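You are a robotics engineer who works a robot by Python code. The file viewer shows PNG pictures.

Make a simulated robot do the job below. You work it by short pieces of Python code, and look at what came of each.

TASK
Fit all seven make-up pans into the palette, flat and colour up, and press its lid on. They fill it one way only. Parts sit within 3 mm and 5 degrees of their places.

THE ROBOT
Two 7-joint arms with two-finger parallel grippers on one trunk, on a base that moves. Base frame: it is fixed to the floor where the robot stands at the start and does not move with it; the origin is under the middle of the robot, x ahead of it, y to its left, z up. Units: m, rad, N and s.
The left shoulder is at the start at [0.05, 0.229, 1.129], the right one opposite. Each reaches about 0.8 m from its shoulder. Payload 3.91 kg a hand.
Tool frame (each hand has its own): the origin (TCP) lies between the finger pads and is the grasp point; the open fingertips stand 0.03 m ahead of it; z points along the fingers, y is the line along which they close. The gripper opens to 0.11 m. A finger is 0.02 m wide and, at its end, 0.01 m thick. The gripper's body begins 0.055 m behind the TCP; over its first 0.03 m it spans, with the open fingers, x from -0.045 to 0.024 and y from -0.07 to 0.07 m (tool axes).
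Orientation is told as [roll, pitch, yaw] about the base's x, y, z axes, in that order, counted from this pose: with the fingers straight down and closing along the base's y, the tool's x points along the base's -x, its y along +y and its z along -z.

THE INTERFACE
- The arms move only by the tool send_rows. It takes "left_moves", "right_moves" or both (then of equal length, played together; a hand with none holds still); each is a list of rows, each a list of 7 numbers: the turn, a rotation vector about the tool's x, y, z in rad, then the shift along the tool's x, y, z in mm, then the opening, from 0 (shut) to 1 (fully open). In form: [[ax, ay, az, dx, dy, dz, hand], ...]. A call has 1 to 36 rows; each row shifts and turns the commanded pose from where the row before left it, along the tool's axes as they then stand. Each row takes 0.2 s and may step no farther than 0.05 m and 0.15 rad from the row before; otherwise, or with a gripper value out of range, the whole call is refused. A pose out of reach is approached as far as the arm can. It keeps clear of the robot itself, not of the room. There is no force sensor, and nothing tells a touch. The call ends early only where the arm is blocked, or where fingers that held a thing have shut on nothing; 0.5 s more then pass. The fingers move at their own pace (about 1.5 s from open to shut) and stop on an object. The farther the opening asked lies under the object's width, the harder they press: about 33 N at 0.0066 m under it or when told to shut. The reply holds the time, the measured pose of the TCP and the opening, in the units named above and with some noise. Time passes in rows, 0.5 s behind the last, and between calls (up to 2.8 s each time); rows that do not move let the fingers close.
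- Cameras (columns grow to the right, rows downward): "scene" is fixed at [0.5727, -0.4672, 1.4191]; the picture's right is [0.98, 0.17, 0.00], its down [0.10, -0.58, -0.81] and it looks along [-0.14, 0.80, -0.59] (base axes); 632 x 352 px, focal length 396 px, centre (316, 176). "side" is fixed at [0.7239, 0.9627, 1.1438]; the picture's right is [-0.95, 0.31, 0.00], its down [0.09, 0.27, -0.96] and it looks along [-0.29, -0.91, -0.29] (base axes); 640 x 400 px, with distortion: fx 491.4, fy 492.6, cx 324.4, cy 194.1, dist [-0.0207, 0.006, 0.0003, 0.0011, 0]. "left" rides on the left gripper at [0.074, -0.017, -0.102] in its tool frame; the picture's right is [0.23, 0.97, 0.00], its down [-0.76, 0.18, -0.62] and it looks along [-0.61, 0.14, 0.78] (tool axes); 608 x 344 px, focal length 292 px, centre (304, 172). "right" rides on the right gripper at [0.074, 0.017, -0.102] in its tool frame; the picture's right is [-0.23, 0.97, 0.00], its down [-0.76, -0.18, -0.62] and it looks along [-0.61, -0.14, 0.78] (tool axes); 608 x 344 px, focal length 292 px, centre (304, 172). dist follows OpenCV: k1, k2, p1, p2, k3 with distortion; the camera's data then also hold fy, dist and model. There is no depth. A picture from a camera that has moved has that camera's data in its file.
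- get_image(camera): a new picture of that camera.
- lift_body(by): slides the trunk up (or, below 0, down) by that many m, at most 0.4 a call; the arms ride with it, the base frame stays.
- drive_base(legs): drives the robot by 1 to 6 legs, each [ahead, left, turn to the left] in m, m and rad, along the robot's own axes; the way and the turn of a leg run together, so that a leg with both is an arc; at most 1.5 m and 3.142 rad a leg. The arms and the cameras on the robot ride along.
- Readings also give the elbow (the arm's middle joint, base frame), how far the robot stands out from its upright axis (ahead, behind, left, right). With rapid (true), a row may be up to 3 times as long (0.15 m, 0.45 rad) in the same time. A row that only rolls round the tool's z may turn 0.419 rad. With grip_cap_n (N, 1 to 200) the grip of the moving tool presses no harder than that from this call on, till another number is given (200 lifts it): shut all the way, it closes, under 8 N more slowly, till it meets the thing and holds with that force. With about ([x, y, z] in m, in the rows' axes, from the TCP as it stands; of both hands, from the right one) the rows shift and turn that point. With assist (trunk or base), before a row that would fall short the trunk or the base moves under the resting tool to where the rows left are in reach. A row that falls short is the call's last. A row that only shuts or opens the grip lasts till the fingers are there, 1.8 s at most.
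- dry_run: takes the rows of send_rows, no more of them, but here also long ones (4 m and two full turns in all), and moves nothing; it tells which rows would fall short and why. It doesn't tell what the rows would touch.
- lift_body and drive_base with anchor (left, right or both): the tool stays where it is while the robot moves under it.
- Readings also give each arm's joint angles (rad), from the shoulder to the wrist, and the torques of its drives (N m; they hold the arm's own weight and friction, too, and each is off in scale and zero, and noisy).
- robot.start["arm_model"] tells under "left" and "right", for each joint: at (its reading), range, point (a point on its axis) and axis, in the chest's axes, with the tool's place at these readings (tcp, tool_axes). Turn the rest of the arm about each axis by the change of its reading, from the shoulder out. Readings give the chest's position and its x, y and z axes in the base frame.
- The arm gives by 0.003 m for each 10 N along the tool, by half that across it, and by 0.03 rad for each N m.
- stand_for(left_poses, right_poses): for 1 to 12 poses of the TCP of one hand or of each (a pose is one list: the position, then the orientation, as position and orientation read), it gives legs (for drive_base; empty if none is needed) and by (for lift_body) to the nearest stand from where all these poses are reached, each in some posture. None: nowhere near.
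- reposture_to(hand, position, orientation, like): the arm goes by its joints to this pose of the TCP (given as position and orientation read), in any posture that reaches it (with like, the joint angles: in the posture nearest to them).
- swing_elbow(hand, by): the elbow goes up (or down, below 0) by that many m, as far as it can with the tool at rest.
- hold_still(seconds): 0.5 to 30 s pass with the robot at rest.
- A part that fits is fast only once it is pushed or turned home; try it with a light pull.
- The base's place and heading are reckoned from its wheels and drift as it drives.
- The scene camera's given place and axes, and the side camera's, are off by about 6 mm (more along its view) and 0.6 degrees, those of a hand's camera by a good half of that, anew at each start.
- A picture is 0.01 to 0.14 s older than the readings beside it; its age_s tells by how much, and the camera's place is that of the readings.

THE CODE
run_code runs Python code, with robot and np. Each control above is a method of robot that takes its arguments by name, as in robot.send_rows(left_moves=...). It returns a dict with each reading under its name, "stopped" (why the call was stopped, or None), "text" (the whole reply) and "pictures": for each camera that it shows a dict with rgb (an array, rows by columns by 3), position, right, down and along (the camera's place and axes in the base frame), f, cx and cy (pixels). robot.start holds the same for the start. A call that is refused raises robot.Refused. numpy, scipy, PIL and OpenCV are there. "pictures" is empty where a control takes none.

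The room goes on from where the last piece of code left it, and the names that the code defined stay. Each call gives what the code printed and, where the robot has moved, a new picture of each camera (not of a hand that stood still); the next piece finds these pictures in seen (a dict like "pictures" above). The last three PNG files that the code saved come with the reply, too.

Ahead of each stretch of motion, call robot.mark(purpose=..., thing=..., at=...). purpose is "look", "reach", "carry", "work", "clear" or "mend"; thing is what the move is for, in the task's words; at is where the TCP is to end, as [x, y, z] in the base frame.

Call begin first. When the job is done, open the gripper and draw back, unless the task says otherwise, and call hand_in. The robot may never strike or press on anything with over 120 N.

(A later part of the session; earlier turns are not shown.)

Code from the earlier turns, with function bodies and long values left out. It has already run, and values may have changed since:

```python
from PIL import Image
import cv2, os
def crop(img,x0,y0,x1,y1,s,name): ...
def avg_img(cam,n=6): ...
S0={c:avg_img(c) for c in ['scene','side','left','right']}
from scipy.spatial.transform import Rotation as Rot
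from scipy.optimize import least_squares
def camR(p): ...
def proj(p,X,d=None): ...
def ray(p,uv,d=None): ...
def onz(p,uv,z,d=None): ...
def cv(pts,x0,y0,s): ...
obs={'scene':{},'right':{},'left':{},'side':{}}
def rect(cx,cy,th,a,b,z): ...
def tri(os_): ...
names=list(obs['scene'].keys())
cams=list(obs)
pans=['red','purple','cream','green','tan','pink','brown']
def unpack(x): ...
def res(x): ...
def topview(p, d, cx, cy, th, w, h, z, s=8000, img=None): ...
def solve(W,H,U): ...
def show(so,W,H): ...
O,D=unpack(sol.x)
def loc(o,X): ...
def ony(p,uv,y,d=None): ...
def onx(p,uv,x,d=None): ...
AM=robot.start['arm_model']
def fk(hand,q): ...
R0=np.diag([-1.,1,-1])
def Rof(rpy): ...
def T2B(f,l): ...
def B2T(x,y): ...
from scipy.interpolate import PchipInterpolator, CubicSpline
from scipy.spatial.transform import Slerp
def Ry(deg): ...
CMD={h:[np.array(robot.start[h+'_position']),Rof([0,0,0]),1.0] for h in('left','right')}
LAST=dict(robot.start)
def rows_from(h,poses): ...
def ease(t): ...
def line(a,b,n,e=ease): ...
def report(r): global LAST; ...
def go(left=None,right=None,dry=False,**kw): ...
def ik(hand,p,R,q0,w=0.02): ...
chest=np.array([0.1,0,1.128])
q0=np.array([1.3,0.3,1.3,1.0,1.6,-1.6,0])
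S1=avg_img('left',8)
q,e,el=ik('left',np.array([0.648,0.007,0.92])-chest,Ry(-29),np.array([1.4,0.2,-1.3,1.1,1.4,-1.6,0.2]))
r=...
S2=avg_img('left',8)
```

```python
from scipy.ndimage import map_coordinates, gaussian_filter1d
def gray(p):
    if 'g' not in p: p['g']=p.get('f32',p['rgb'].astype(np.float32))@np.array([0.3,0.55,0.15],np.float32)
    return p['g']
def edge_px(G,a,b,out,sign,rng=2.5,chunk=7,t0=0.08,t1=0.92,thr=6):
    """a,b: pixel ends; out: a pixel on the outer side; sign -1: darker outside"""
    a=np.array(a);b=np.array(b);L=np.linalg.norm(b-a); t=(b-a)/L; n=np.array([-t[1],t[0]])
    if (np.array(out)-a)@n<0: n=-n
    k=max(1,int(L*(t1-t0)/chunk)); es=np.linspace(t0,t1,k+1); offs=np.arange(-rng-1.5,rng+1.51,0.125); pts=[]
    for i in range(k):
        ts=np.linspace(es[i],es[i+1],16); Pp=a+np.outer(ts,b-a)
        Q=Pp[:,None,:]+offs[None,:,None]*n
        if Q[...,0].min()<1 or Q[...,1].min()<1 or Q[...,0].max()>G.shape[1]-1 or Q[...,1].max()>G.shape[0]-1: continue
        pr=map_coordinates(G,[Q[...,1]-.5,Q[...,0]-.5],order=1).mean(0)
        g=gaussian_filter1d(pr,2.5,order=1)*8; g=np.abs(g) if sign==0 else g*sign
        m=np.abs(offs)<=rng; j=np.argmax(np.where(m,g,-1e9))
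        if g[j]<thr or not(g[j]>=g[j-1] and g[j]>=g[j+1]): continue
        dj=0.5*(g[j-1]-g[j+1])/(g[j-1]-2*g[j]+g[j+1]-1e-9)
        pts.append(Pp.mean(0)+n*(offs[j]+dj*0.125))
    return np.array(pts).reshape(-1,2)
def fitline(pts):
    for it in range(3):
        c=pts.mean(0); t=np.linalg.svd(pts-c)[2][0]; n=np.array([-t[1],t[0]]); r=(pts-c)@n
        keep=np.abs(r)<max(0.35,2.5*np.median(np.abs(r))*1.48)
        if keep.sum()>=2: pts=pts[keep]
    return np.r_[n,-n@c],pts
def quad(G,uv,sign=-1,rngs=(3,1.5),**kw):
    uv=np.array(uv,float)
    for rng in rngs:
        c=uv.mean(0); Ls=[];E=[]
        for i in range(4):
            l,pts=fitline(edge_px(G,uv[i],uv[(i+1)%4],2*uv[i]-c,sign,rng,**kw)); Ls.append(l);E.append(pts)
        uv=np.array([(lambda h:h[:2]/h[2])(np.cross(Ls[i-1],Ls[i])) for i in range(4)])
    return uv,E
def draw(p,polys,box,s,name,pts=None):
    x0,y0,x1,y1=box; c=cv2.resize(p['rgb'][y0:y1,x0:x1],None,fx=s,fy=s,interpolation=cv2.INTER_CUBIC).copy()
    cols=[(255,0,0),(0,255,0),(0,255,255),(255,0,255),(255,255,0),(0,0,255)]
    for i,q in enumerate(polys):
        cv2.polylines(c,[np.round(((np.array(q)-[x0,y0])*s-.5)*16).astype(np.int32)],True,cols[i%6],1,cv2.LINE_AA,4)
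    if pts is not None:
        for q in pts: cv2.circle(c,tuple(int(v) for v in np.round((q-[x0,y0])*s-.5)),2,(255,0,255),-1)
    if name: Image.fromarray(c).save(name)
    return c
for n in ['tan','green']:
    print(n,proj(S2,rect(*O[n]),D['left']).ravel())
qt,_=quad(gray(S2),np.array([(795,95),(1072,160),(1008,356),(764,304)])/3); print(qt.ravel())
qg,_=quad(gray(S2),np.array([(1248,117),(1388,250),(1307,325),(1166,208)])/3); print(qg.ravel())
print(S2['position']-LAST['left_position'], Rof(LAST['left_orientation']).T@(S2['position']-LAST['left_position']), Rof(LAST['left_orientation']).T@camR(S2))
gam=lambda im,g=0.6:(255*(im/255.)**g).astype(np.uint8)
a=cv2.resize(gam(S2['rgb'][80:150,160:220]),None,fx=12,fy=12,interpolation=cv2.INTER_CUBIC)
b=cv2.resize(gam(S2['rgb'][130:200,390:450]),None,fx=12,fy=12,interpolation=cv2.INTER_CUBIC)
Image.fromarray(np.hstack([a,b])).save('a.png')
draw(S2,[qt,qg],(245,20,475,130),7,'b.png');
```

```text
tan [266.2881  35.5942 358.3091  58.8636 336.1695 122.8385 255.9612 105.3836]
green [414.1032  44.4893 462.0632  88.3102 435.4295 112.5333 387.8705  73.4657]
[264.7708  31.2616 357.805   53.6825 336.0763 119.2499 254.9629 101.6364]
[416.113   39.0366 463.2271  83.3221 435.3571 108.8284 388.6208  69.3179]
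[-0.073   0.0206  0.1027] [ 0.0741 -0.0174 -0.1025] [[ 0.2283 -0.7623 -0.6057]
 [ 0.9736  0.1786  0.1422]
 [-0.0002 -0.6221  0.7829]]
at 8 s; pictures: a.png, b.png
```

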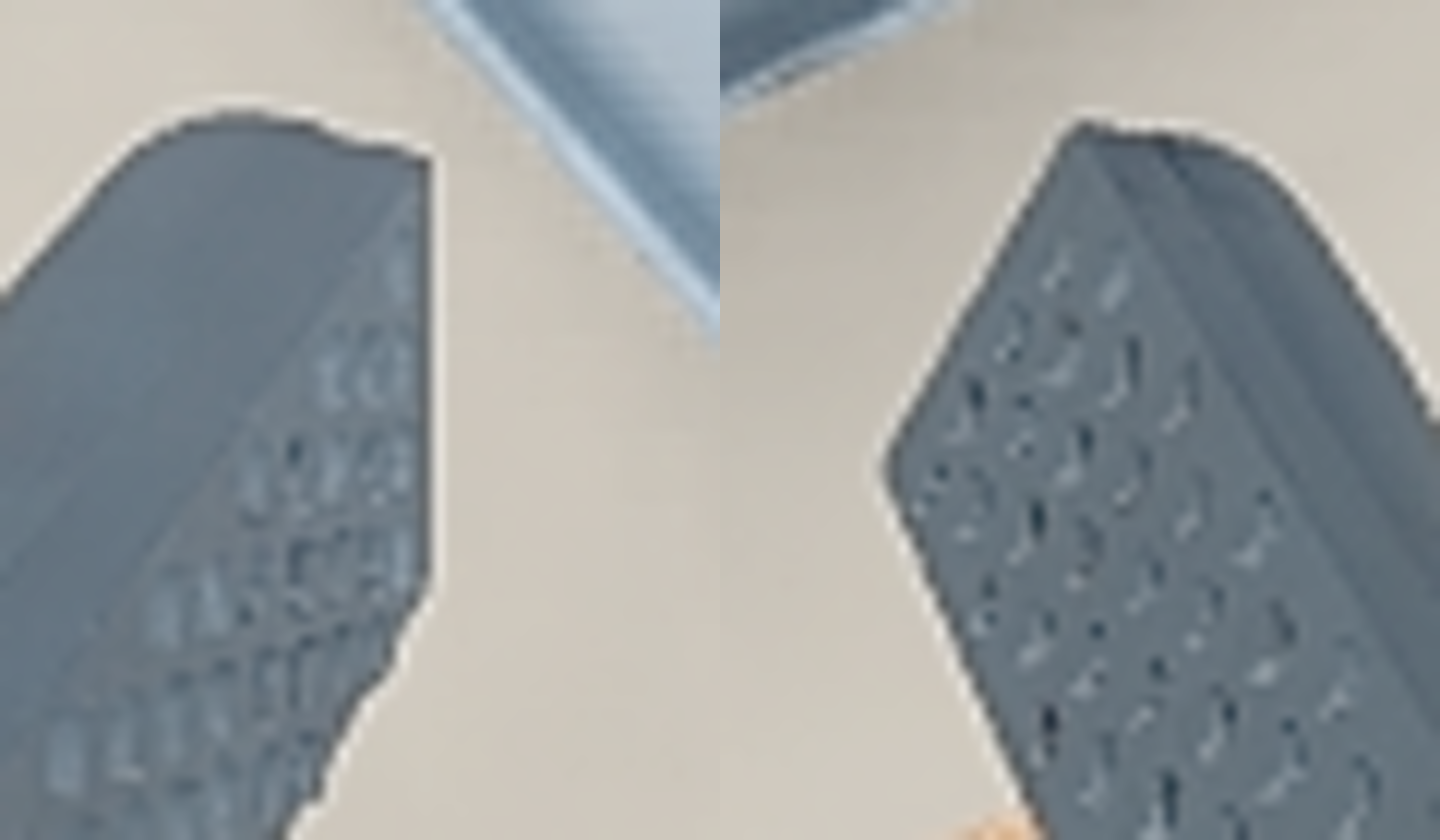

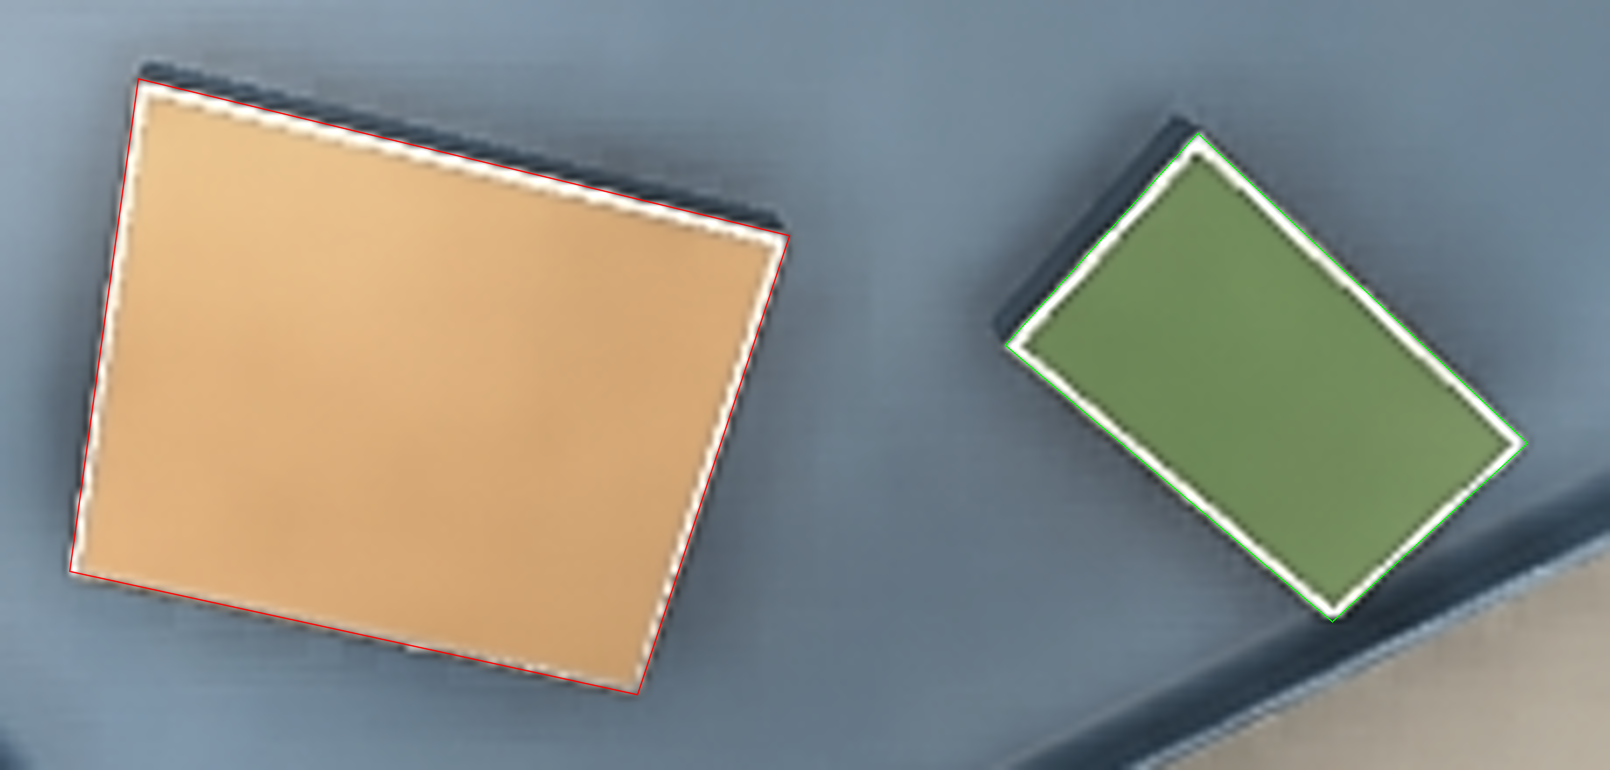

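```python
def mount(h):
    s=-1 if h=='left' else 1
    p=np.array([0.074,s*0.0172,-0.1022])
    R=camR(dict(right=[-s*0.2271,0.9739,0],down=[-0.761,-s*0.1775,-0.624],along=[-0.6077,-s*0.1417,0.7814]))
    return p,R
def toolcam(h):
    p,R=mount(h); return dict(position=p,right=R[:,0],down=R[:,1],along=R[:,2],f=292.1,cx=304.,cy=172.)
def toolpose(pic,h):
    p,R=mount(h); Rt=camR(pic)@R.T; return pic['position']-Rt@p,Rt
def tips(w,hx=0.01): return np.array([[hx,-w/2,.03],[-hx,-w/2,.03],[hx,w/2,.03],[-hx,w/2,.03]])
TIPS={'left':[(0.1098,np.array([(196.2,93.0),(196.2,128.6),(419.7,140.0),(403.5,169.3)]))],'right':[(0.11,np.array([(571/3,402/3),(616/3,486/3),(260+729/5,436/5),(260+731/5,618/5)]))]}
for h in TIPS: print(proj(toolcam(h),tips(0.11)).ravel(),TIPS[h][0][1].ravel())
# views: (cam, pic, {name: 4 corners}, sigma px)
V=[]
def auto(pic,d,ns,rngs=(4,2,1.2)):
    out={}
    for n in ns:
        try: out[n]=quad(gray(pic),proj(pic,rect(*O[n]),d),rngs=rngs,chunk=4)[0]
        except Exception as e: print('fail',n,e)
    return out
for c in cams: V.append([c,S0[c],dict(obs[c]),0.45])
o1=auto(S1,D['left'],['purple','green']); 
V.append(['left',S1,o1,0.3]); V.append(['left',S2,dict(tan=qt,green=qg),0.25])
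a=draw(S1,list(o1.values())+[proj(S1,rect(*O[n]),D['left']) for n in('pout','lidtop')],(0,0,400,180),5,'a.png')
crop(S1['rgb'],275,80,395,176,12,'b.png')
F2={c:avg_img(c,3) for c in('scene','side')}
tp,tR=toolpose(S2,'left'); X=tips(0.11)@tR.T+tp
a=draw(F2['side'],[proj(F2['side'],X[:2],D['side']),proj(F2['side'],X[2:],D['side'])],(170,130,250,205),10,None)
b=draw(F2['scene'],[proj(F2['scene'],X[:2],D['scene']),proj(F2['scene'],X[2:],D['scene'])],(375,235,455,310),10,None)
Image.fromarray(np.hstack([a,b])).save('c.png')
```

```text
[194.3986  85.552  194.4344 122.4424 410.8934 131.8036 394.9381 161.7844] [196.2  93.  196.2 128.6 419.7 140.  403.5 169.3]
[197.1066 131.8036 213.0619 161.7844 413.6014  85.552  413.5656 122.4424] [190.3333 134.     205.3333 162.     405.8     87.2    406.2    123.6   ]
at 8 s; pictures: a.png, b.png, c.png
```

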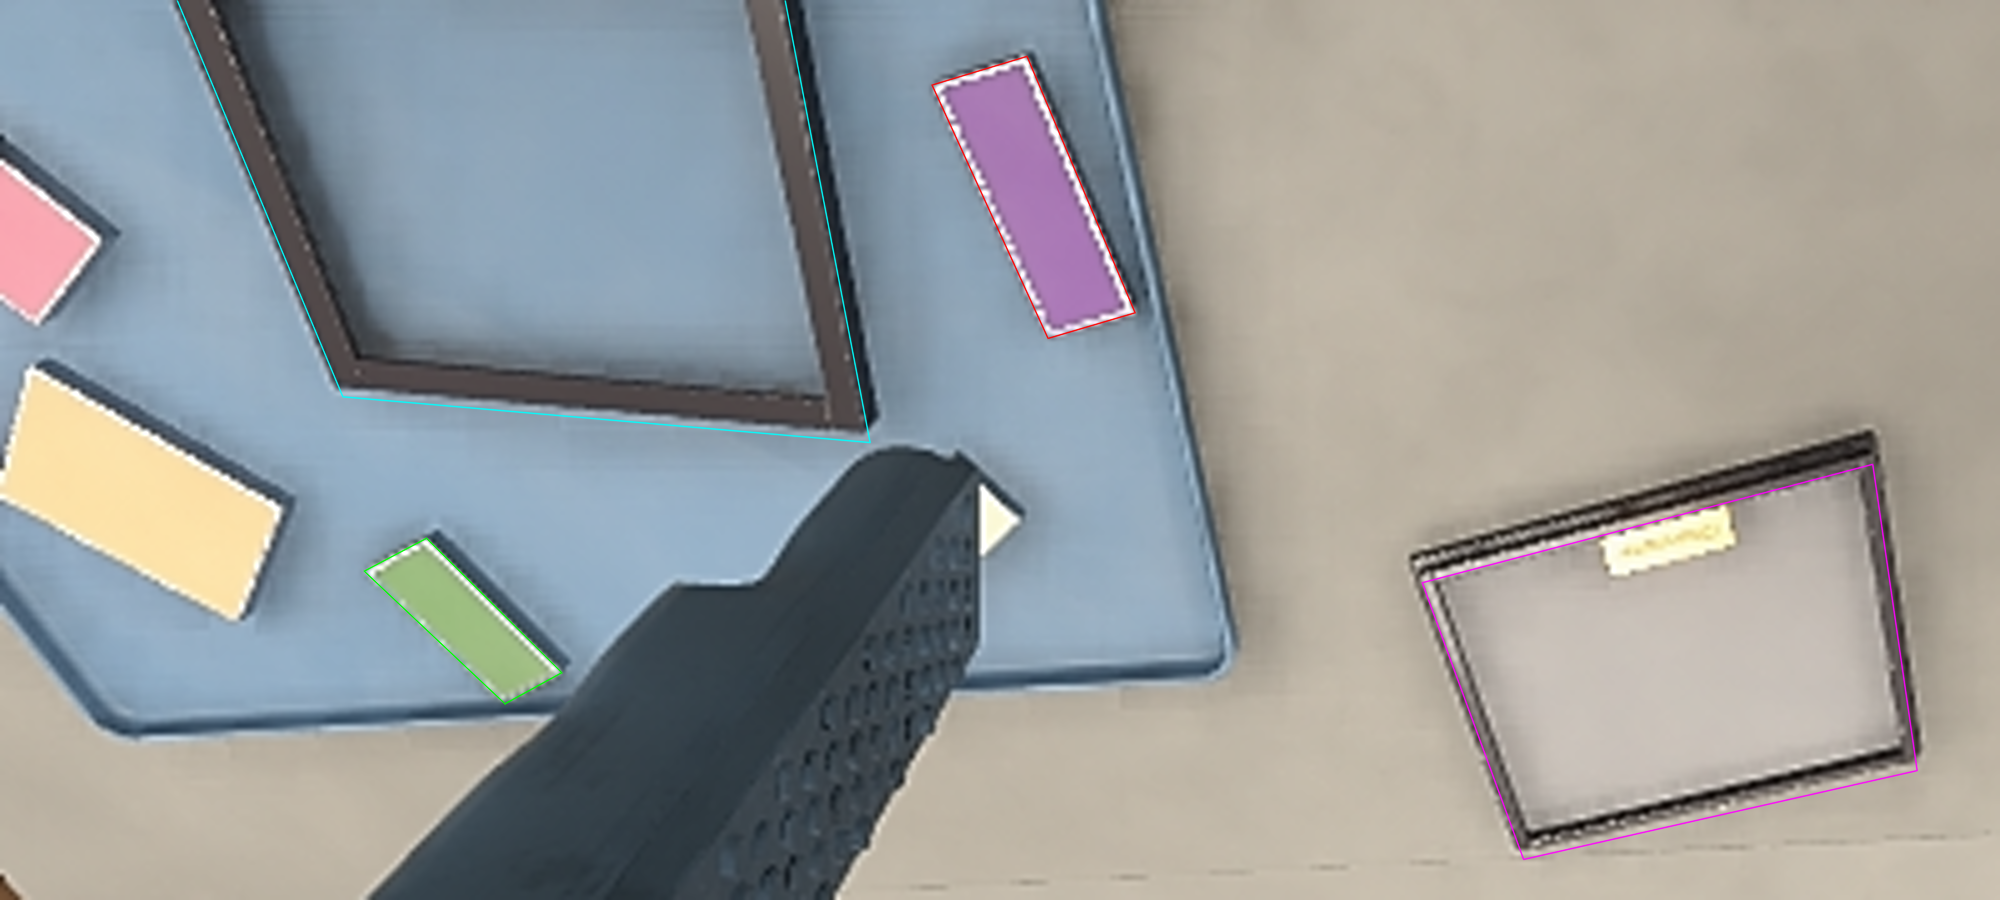

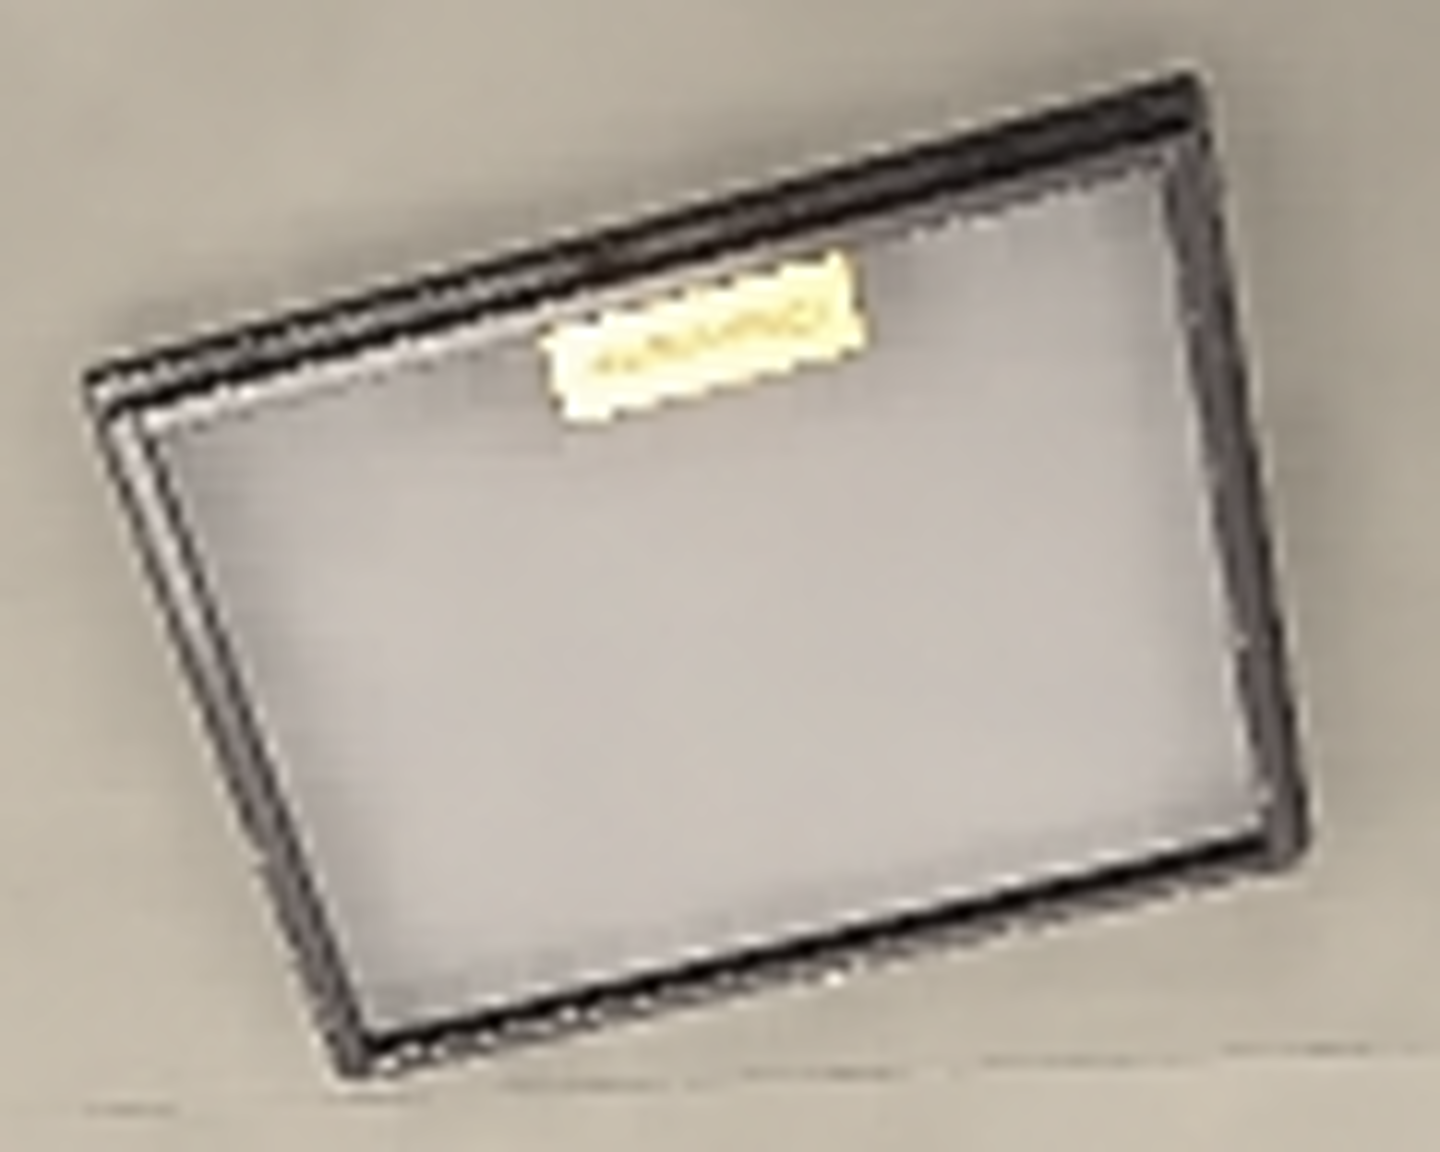

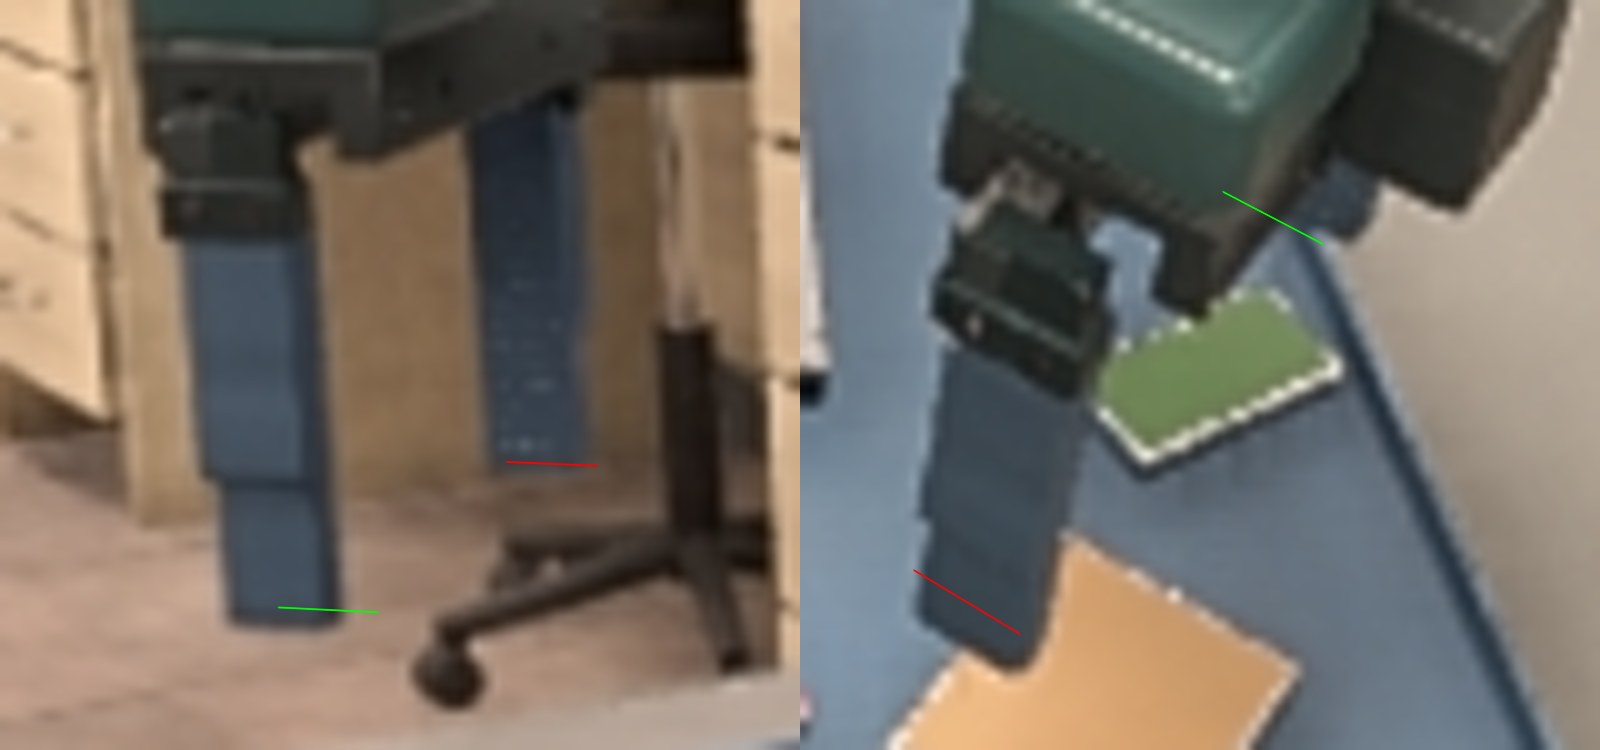

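```python
V[4][2]['lidtop']=cv([(1203,125),(1298,868),(342,1083),(103,422)],275,80,12)
V[4][2]['pout']=cv([None,(864,433),(340,386),None],0,0,5)
V[4][2]['tan']=cv([(33,366),(283,508),(241,622),None],0,0,5)
# fingertip corners in the fixed cameras: (view index, opening, cam, corner index, uv)
FT=[(5,0.1098,'side',1,(170+48.8,130+46.8)),(5,0.1098,'side',0,(170+57.5,130+47.2)),(5,0.1098,'side',2,(170+34.3,130+61.9)),(5,0.1098,'scene',3,(375+55.2,235+24.8))]
def errpic(pic,h,e,drift=None):
    tp,tR=toolpose(pic,h); tR=Rot.from_rotvec(e[:3]).as_matrix()@tR; tp=tp+e[3:]
    if drift is not None:
        Rz=Rot.from_rotvec([0,0,drift[2]]).as_matrix(); tp=Rz@tp+[drift[0],drift[1],0]; tR=Rz@tR
    p,R=mount(h); Rc=tR@R
    return dict(position=tp+tR@p,right=Rc[:,0],down=Rc[:,1],along=Rc[:,2],f=pic['f'],cx=pic['cx'],cy=pic['cy']),tp,tR
def grow(uv,b):
    # offset a quad outward by b px
    e1=np.roll(uv,1,0)-uv; e2=np.roll(uv,-1,0)-uv
    e1/=np.linalg.norm(e1,axis=1)[:,None]; e2/=np.linalg.norm(e2,axis=1)[:,None]
    s=np.abs(e1[:,0]*e2[:,1]-e1[:,1]*e2[:,0]); return uv-b*(e1+e2)/s[:,None]
def BA(verbose=True):
    global O,D,EV,BLOOM,DRIFT,COV
    nv=len(V); k0=6*len(names)+24
    def un(x):
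        o,d=unpack(x); return o,d,x[k0:k0+6*nv].reshape(nv,6),x[k0+6*nv:k0+6*nv+3],x[k0+6*nv+3:]
    def f(x):
        o,d,ev,dr,bl=un(x); r=[]
        for vi,(c,pic,ob,sg) in enumerate(V):
            pp=errpic(pic,c,ev[vi],dr if vi<4 else None)[0] if c in('left','right') else pic
            for n,pts in ob.items():
                uv=proj(pp,rect(*o[n]),d[c])
                if n in pans: uv=grow(uv,bl[0 if vi<4 else 1])
                for i in range(4):
                    if pts[i] is not None: r+=list((uv[i]-pts[i])/(sg if n in pans else 0.45))
            r+=list(ev[vi,:3]/0.0015)+list(ev[vi,3:]/0.0007)
        for c in cams:
            s=1 if c in('scene','side') else 0.55
            r+=list(d[c][:3]/(0.008*s))+list(d[c][3:]/(0.005*s))
        for h in TIPS:
            for w,uv in TIPS[h]: r+=list(((proj(toolcam(h),tips(w),d[h])-uv)/0.4).ravel())
        for vi,w,c,ci,uv in FT:
            _,tp,tR=errpic(V[vi][1],V[vi][0],ev[vi]); r+=list((proj(S0[c],tR@tips(w)[ci]+tp,d[c])[0]-uv)/0.5)
        for n in pans[1:]: r.append((o[n][5]-o['red'][5])/0.0001)
        r.append((o['pin'][5]-o['pout'][5])/1e-4)
        r+=list(dr/[0.002,0.002,0.003])+list(bl/0.4)
        return np.array(r)
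    x0=np.r_[np.concatenate([O[n] for n in names]),np.concatenate([D[c] for c in cams]),np.zeros(6*nv+5)]
    s=least_squares(f,x0,loss='soft_l1',f_scale=2,x_scale='jac',max_nfev=15)
    O,D,EV,DRIFT,BLOOM=un(s.x); COV=np.linalg.inv(s.jac.T@s.jac); sd=np.sqrt(np.diag(COV))
    if verbose:
        print('rms',np.sqrt(np.mean(s.fun**2)),'drift',DRIFT,'bloom',BLOOM,'sd z',sd[5]*1000)
        for n in names: print(n,O[n][:2],np.degrees(O[n][2]).round(2),(O[n][3:]*1000).round(2))
        for i,c in enumerate(cams): print(c,D[c]*1000,sd[6*len(names)+6*i:][:6]*1000)
        print((EV*1000).round(1))
        for h in TIPS:
            for w,uv in TIPS[h]: print(h,(proj(toolcam(h),tips(w),D[h])-uv).ravel())
BA()
```

```text
rms 0.7766781581298567 drift [-0.0014 -0.0009  0.0004] bloom [0.1301 0.3235] sd z 0.7983169099769926
red [0.4322 0.2343] 37.31 [ 24.28  37.41 810.2 ]
purple [0.5041 0.2588] 27.89 [ 63.44  24.37 810.21]
cream [0.6186 0.2218] 52.25 [ 24.72  76.73 810.22]
green [0.6699 0.0884] 38.16 [ 50.53  24.28 810.19]
tan [0.6481 0.0037] 61.26 [ 63.25  50.15 810.2 ]
pink [ 0.5664 -0.0124] 48.98 [ 50.31  37.77 810.19]
brown [ 0.4951 -0.02  ] 17.4 [ 37.22  37.91 810.19]
pout [0.5274 0.135 ] 7.89 [117.16 143.15 814.51]
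pin [0.5283 0.1351] 8.1 [101.17 125.28 814.52]
lidtop [0.6016 0.4617] 29.11 [112.14 138.03 809.35]
scene [ 6.1697 -0.3997 -5.9285 -6.9089 -3.5388 -4.5809] [2.4149 2.6102 2.547  2.442  2.3649 1.9592]
right [ 3.3116  1.7522 -0.6488  3.4744 -0.1619  0.0473] [2.5091 2.5553 1.8281 0.4532 0.4198 0.3362]
left [ 1.319  -2.9196 -0.0719 -2.2538 -4.3569  5.0829] [2.1993 1.6351 1.4641 0.2881 0.3697 0.275 ]
side [ 4.8499 -2.3784  2.6483  0.4702  0.8747  9.517 ] [1.8823 2.1515 1.8413 1.9644 1.7558 2.4428]
[[ 0.  -0.  -0.  -0.  -0.   0. ]
 [ 0.1  0.5 -0.  -0.   0.4  0.2]
 [-0.2  0.1  0.1 -0.1 -0.5 -0.4]
 [ 0.   0.   0.   0.  -0.   0. ]
 [-0.3 -0.1 -0.2 -0.2  0.1  0.1]
 [ 0.7 -0.1 -0.4 -0.3  0.1 -0.1]]
left [ 0.2089 -0.5833  0.1409  1.4067  0.1379 -0.6235 -0.7577  0.4952]
right [-0.4331 -1.0143  0.9821  0.9686 -0.1973 -0.1634 -0.0132  0.2348]
at 8 s; pictures: none, as the robot has not moved
```

```python
def tips(w,hx=0.0096): return np.array([[hx,-w/2,.03],[-hx,-w/2,.03],[hx,w/2,.03],[-hx,w/2,.03]])
BA(False); o=O['tan']; print(o)
tg=[np.array([o[0],o[1],o[5]+0.027]),Ry(np.degrees(o[2])-90),0.076/0.11]
robot.mark(purpose="reach",thing="tan make-up pan",at=tg[0].tolist())
go(left=line(CMD['left'],tg,7))
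S3=avg_img('left',8); F3=avg_img('side',3)
q3,_=quad(gray(S3),proj(S3,rect(*O['tan']),D['left']),rngs=(4,2,1.2))
w=LAST['left_gripper_width']; T=proj(toolcam('left'),tips(w),D['left'])
print(q3.ravel(),proj(S3,rect(*O['tan']),D['left']).ravel())
draw(S3,[q3,T[:2],T[2:]],(190,30,430,210),7,'a.png')
crop(F3['rgb'],180,190,260,245,14,'b.png')
```

```text
[0.6486 0.0037 1.0701 0.0632 0.0501 0.8101]
t 9.8 stopped None chest [0.0993, 0.0003, 1.1288] base [0.1008, -0.0021, 0.002]
  left [0.6494, 0.0036, 0.8422] [0.006, -0.003, -0.503] w 0.0777 err mm [ 0.8 -0.1  5.1] mrad [ 4. -6. -2.] 
    q [1.302, 0.059, -1.422, 0.986, 1.271, -1.531, 0.41] tq [18.44, -1.81, 3.13, 0.64, 0.25, 0.49, -0.07] elbow [0.4502, 0.2279, 1.0474]
  right [0.3794, -0.2703, 1.0192] [0.001, -0.004, 0.781] w 0.0782 err mm [-0.6 -0.3 -0.8] mrad [ 4. -2. -4.] 
    q [1.616, 1.344, -1.255, 2.442, -1.283, 1.787, -2.791] tq [5.99, -0.52, 4.24, -1.08, 0.02, -0.13, 0.01] elbow [0.2366, -0.5247, 1.1377]
code14:24: RuntimeWarning: Mean of empty slice.
  c=pts.mean(0); t=np.linalg.svd(pts-c)[2][0]; n=np.array([-t[1],t[0]]); r=(pts-c)@n
numpy/_core/_methods.py:136: RuntimeWarning: invalid value encountered in divide
  ret = um.true_divide(
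numpy/_core/fromnumeric.py:3860: RuntimeWarning: Mean of empty slice.
  return _methods._mean(a, axis=axis, dtype=dtype,
numpy/_core/_methods.py:144: RuntimeWarning: invalid value encountered in scalar divide
  ret = ret.dtype.type(ret / rcount)
Traceback (most recent call last):
  File "code17", line 8, in <module>
    q3,_=quad(gray(S3),proj(S3,rect(*O['tan']),D['left']),rngs=(4,2,1.2))
         ~~~~^^^^^^^^^^^^^^^^^^^^^^^^^^^^^^^^^^^^^^^^^^^^^^^^^^^^^^^^^^^^
  File "code14", line 33, in quad
    l,pts=fitline(edge_px(G,uv[i],uv[(i+1)%4],2*uv[i]-c,sign,rng,**kw)); Ls.append(l);E.append(pts)
                  ~~~~~~~^^^^^^^^^^^^^^^^^^^^^^^^^^^^^^^^^^^^^^^^^^^^^
  File "code14", line 10, in edge_px
    k=max(1,int(L*(t1-t0)/chunk)); es=np.linspace(t0,t1,k+1); offs=np.arange(-rng-1.5,rng+1.51,0.125); pts=[]
            ~~~^^^^^^^^^^^^^^^^^
ValueError: cannot convert float NaN to integer
at 10 s; pictures: scene, left, side
```

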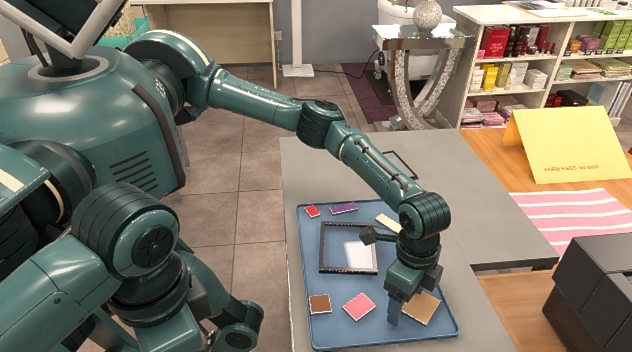

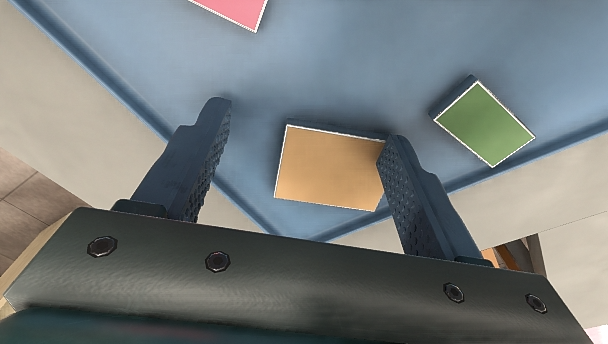

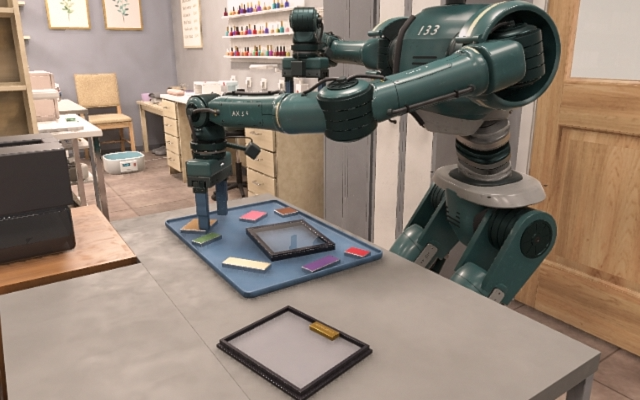

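```python
F3s=avg_img('scene',3)
w=LAST['left_gripper_width']; T=proj(toolcam('left'),tips(w),D['left'])
draw(S3,[proj(S3,rect(*O[n]),D['left']) for n in('tan','green','pink')]+[T[:2],T[2:]],(180,0,560,230),5,'a.png')
a=draw(F3,[proj(F3,rect(*O[n]),D['side']) for n in('tan','green','pink')],(165,190,275,250),14,'b.png')
a=draw(F3s,[proj(F3s,rect(*O[n]),D['scene']) for n in names],(290,190,470,352),7,'c.png')
```

```text
at 10 s; pictures: a.png, b.png, c.png
```

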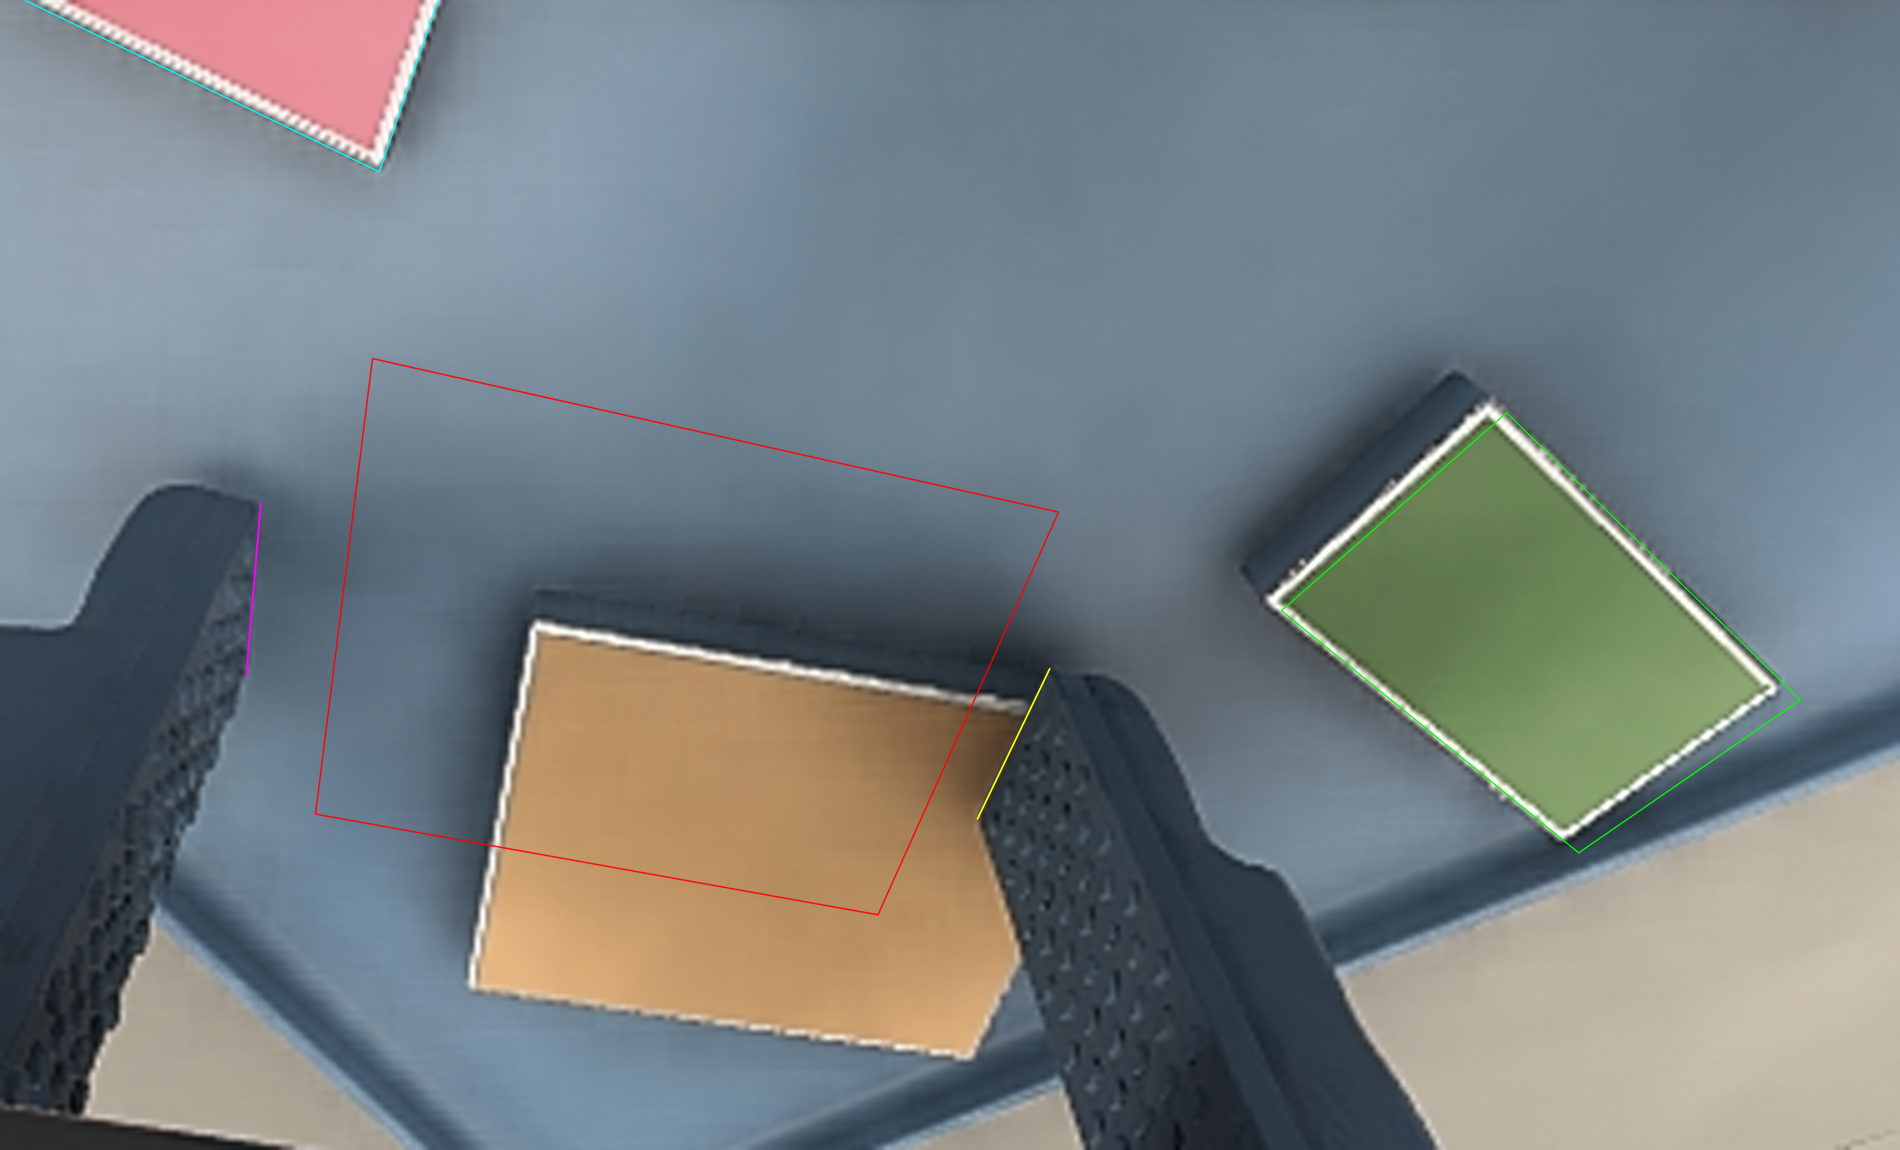

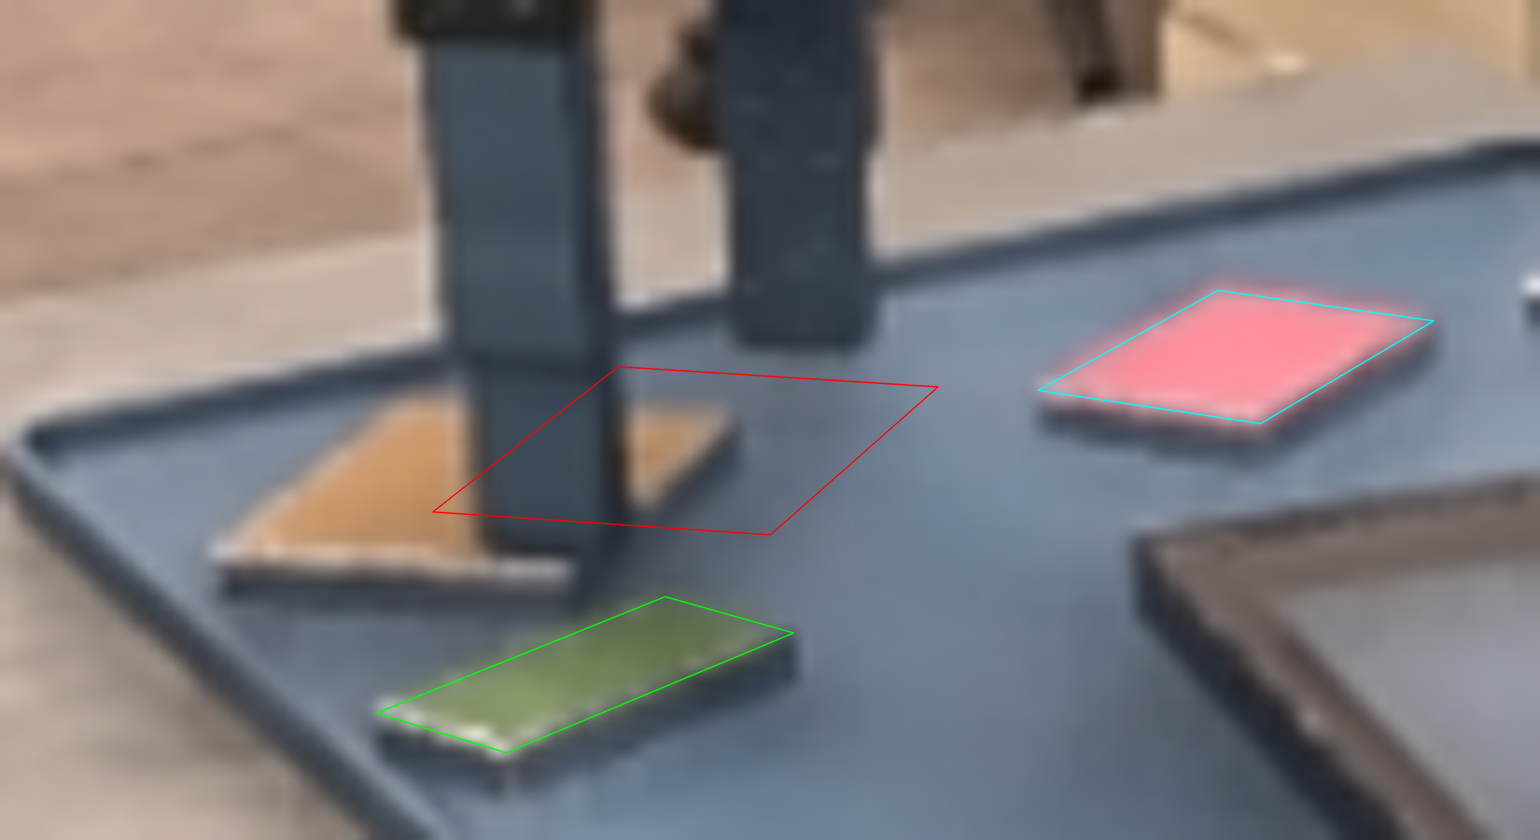

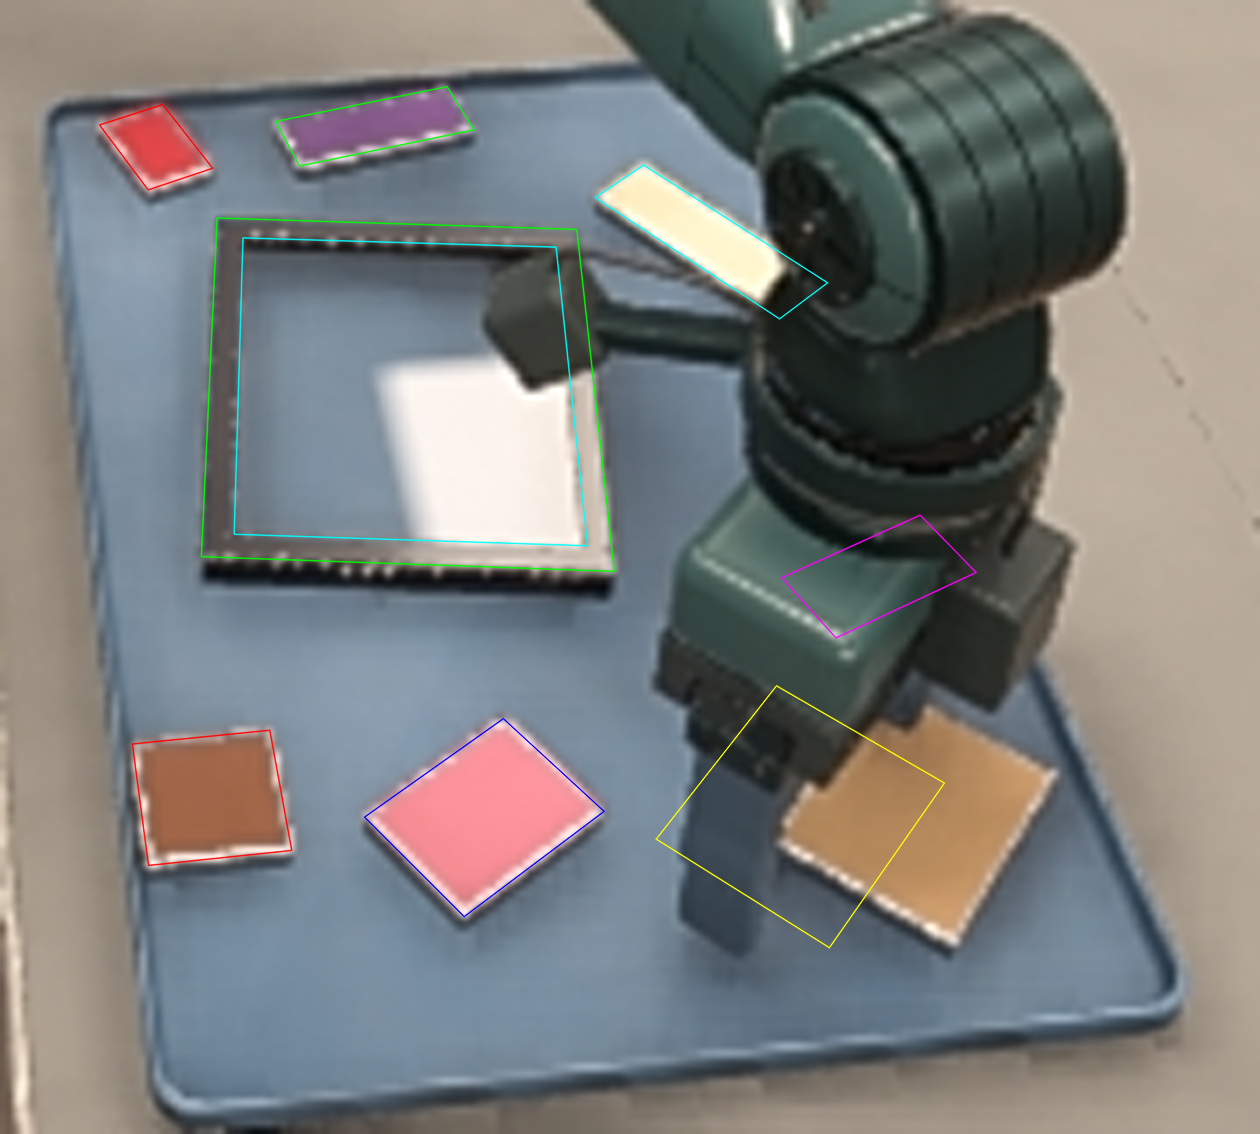

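```python
def quad2(G,uv,spans,sign=-1,rngs=(3,1.5),**kw):
    uv=np.array(uv,float)
    for rng in rngs:
        c=uv.mean(0); Ls=[];E=[]
        for i in range(4):
            pts=np.vstack([edge_px(G,uv[i],uv[(i+1)%4],2*uv[i]-c,sign,rng,t0=a,t1=b,**kw) for a,b in spans[i]])
            l,pts=fitline(pts); Ls.append(l);E.append(pts)
        uv=np.array([(lambda h:h[:2]/h[2])(np.cross(Ls[i-1],Ls[i])) for i in range(4)])
    return uv,E
FULL=[(0.06,0.94)]
q3,_=quad2(gray(S3),cv([(532,619),(1150,725),(972,1060),(468,989)],180,0,5),[[(0.04,0.72)],[(0.75,0.97)],FULL,FULL])
q3g,_=quad(gray(S3),cv([(1490,402),(1780,688),(1563,841),(1265,601)],180,0,5))
names.append('tan2'); pans.append('tan2'); O['tan2']=O['tan']+[0.03,0,-0.03,0,0,0]
V.append(['left',S3,dict(tan2=q3,green=q3g,pink=[None,None,(180+380/5,169/5),None]),0.25])
print(proj(S3,rect(*O['pink']),D['left']))
BA()
_,tp,tR=errpic(S3,'left',EV[-1]); print(tips(w)@tR.T+tp)
for dz in (5,6,7,8): print(dz,loc(O['green'],onz(errpic(S3,'left',EV[-1])[0],cv([(1457,369),(1239,570)],180,0,5),O['green'][5]-dz/1000,D['left'])).ravel())
```

```text
[[ 130.1708 -179.7331]
 [ 294.5963  -78.5823]
 [ 255.8597   34.3631]
 [ 120.3964  -31.1855]]
rms 0.7300657372013096 drift [-0.0011 -0.0009  0.0003] bloom [0.148 0.362] sd z 0.757471957773603
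red [0.4326 0.2341] 37.33 [ 24.24  37.37 809.73]
purple [0.5045 0.2587] 27.92 [ 63.4   24.3  809.75]
cream [0.6191 0.2218] 52.29 [ 24.64  76.66 809.76]
green [0.6704 0.0882] 38.24 [ 50.35  24.17 809.71]
tan [0.6487 0.0036] 61.31 [ 63.19  50.06 809.74]
pink [ 0.567  -0.0126] 49.07 [ 50.32  37.68 809.72]
brown [ 0.4956 -0.0202] 17.42 [ 37.17  37.87 809.73]
pout [0.5279 0.1348] 7.91 [117.2  143.21 814.08]
pin [0.5288 0.1349] 8.12 [101.21 125.32 814.09]
lidtop [0.6019 0.4618] 29.13 [112.18 138.1  808.94]
tan2 [0.6777 0.0102] 63.09 [ 63.43  50.45 809.74]
scene [ 6.1299 -0.5547 -6.4114 -6.4409 -3.0825 -4.8504] [2.3852 2.5394 2.5088 2.3599 2.3218 1.8212]
right [ 3.6759  1.2989 -1.044   3.6086 -0.1147  0.3056] [2.4642 2.5167 1.6049 0.4476 0.4052 0.2999]
left [ 1.7833 -2.1161 -0.3161 -2.4146 -4.2086  5.2096] [1.9551 1.5207 1.2433 0.2702 0.3109 0.2556]
side [ 4.8082 -2.9326  2.4989  0.4747  1.236   9.3274] [1.8734 2.0282 1.8255 1.8575 1.7419 2.3285]
[[-0.   0.   0.   0.  -0.   0. ]
 [ 0.1  0.4  0.1  0.   0.4  0.2]
 [-0.4  0.1 -0.  -0.2 -0.6 -0.4]
 [-0.  -0.   0.  -0.  -0.   0. ]
 [-0.5 -0.3 -0.3  0.   0.   0.1]
 [ 0.4  0.2 -0.3  0.3  0.  -0.5]
 [ 0.8 -0.7 -0.1 -0.   0.3  1.9]]
left [ 0.2254 -0.0721  0.1246  0.4771 -0.0834 -0.1121 -0.3288 -0.1818]
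right [-0.3552 -0.4553  0.4375  0.3807 -0.107   0.5169  0.0527 -0.4801]
[[ 0.6212 -0.0266  0.8115]
 [ 0.638  -0.0358  0.8115]
 [ 0.6586  0.0415  0.8118]
 [ 0.6755  0.0322  0.8118]]
5 [-26.832   12.6736 -26.6948 -12.3279]
6 [-26.1482  12.7203 -26.0099 -12.4701]
7 [-25.4644  12.7669 -25.3251 -12.6124]
8 [-24.7806  12.8135 -24.6402 -12.7546]
at 10 s; pictures: none, as the robot has not moved
```

```python
print(toolpose(S3,'left')[0],toolpose(seen['left'],'left')[0],[ (k,toolpose(v,'left')[0]) for k,v in LAST['pictures'].items() if k=='left'])
o=O['tan2']; yw=np.degrees(o[2])-90
def spline(wps,ns,h=None,ends=True):
    """smooth path through waypoints [p,yaw_deg,g]; ns rows per leg"""
    T=np.r_[0,np.cumsum(ns)].astype(float)
    Y=np.array([[*w[0],w[1],w[2]] for w in wps],float)
    T=np.r_[-1,T,T[-1]+1]; Y=np.vstack([Y[0],Y,Y[-1]])
    f=PchipInterpolator(T,Y,axis=0)
    return [[y[:3],Ry(y[3]),y[4]] for y in f(np.arange(1,sum(ns)+1))]
def cur(h):
    p,R,g=CMD[h]; return [p.copy(),np.degrees(Rot.from_matrix(R@R0.T).as_euler('xyz')[2]),g]
c=cur('left')
robot.mark(purpose="mend",thing="tan make-up pan",at=[o[0],o[1],0.8375])
go(left=spline([c,[c[0]+[0,0,0.011],c[1],c[2]],[[(c[0][0]+o[0])/2,(c[0][1]+o[1])/2,0.853],(c[1]+yw)/2,0.72],[[o[0],o[1],0.847],yw,0.72]],[2,2,2]))
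S4=avg_img('left',6)
q4,_=quad(gray(S4),proj(S4,rect(*O['tan2']),D['left']),rngs=(5,2,1.2))
print(toolpose(S4,'left')[0]); print(q4.ravel(),proj(S4,rect(*O['tan2']),D['left']).ravel())
w=LAST['left_gripper_width']; T=proj(toolcam('left'),tips(w),D['left'])
draw(S4,[q4,T[:2],T[2:]],(190,30,430,210),6,'a.png');
```

```text
[0.6483 0.0025 0.8398] [0.6483 0.0025 0.8398] []
t 11.4 stopped None chest [0.0987, 0.0003, 1.1278] base [0.1009, -0.0021, 0.002]
  left [0.6783, 0.0089, 0.8477] [-0.002, 0.004, -0.47] w 0.0777 err mm [ 0.6 -1.3  0.7] mrad [ 0.  4. -0.] 
    q [1.332, -0.012, -1.396, 0.778, 1.279, -1.525, 0.307] tq [23.73, -0.93, 4.07, 1.39, 0.07, 0.09, -0.02] elbow [0.4513, 0.2053, 1.058]
  right [0.3801, -0.2704, 1.0189] [0.001, -0.002, 0.781] w 0.0782 err mm [ 0.1 -0.4 -1.1] mrad [ 2. -1. -4.] 
    q [1.616, 1.344, -1.255, 2.442, -1.283, 1.787, -2.791] tq [6.47, -0.44, 4.31, -1.44, 0.12, 0.01, -0.04] elbow [0.2366, -0.5247, 1.1377]
[0.6775 0.0088 0.8474]
[258.2385  65.3002 389.313   95.0899 354.6348 175.0594 246.0354 154.0721] [257.5042  65.042  388.6125  95.1983 354.1738 174.796  245.7268 154.5585]
at 11 s; pictures: scene, left, side, a.png
```

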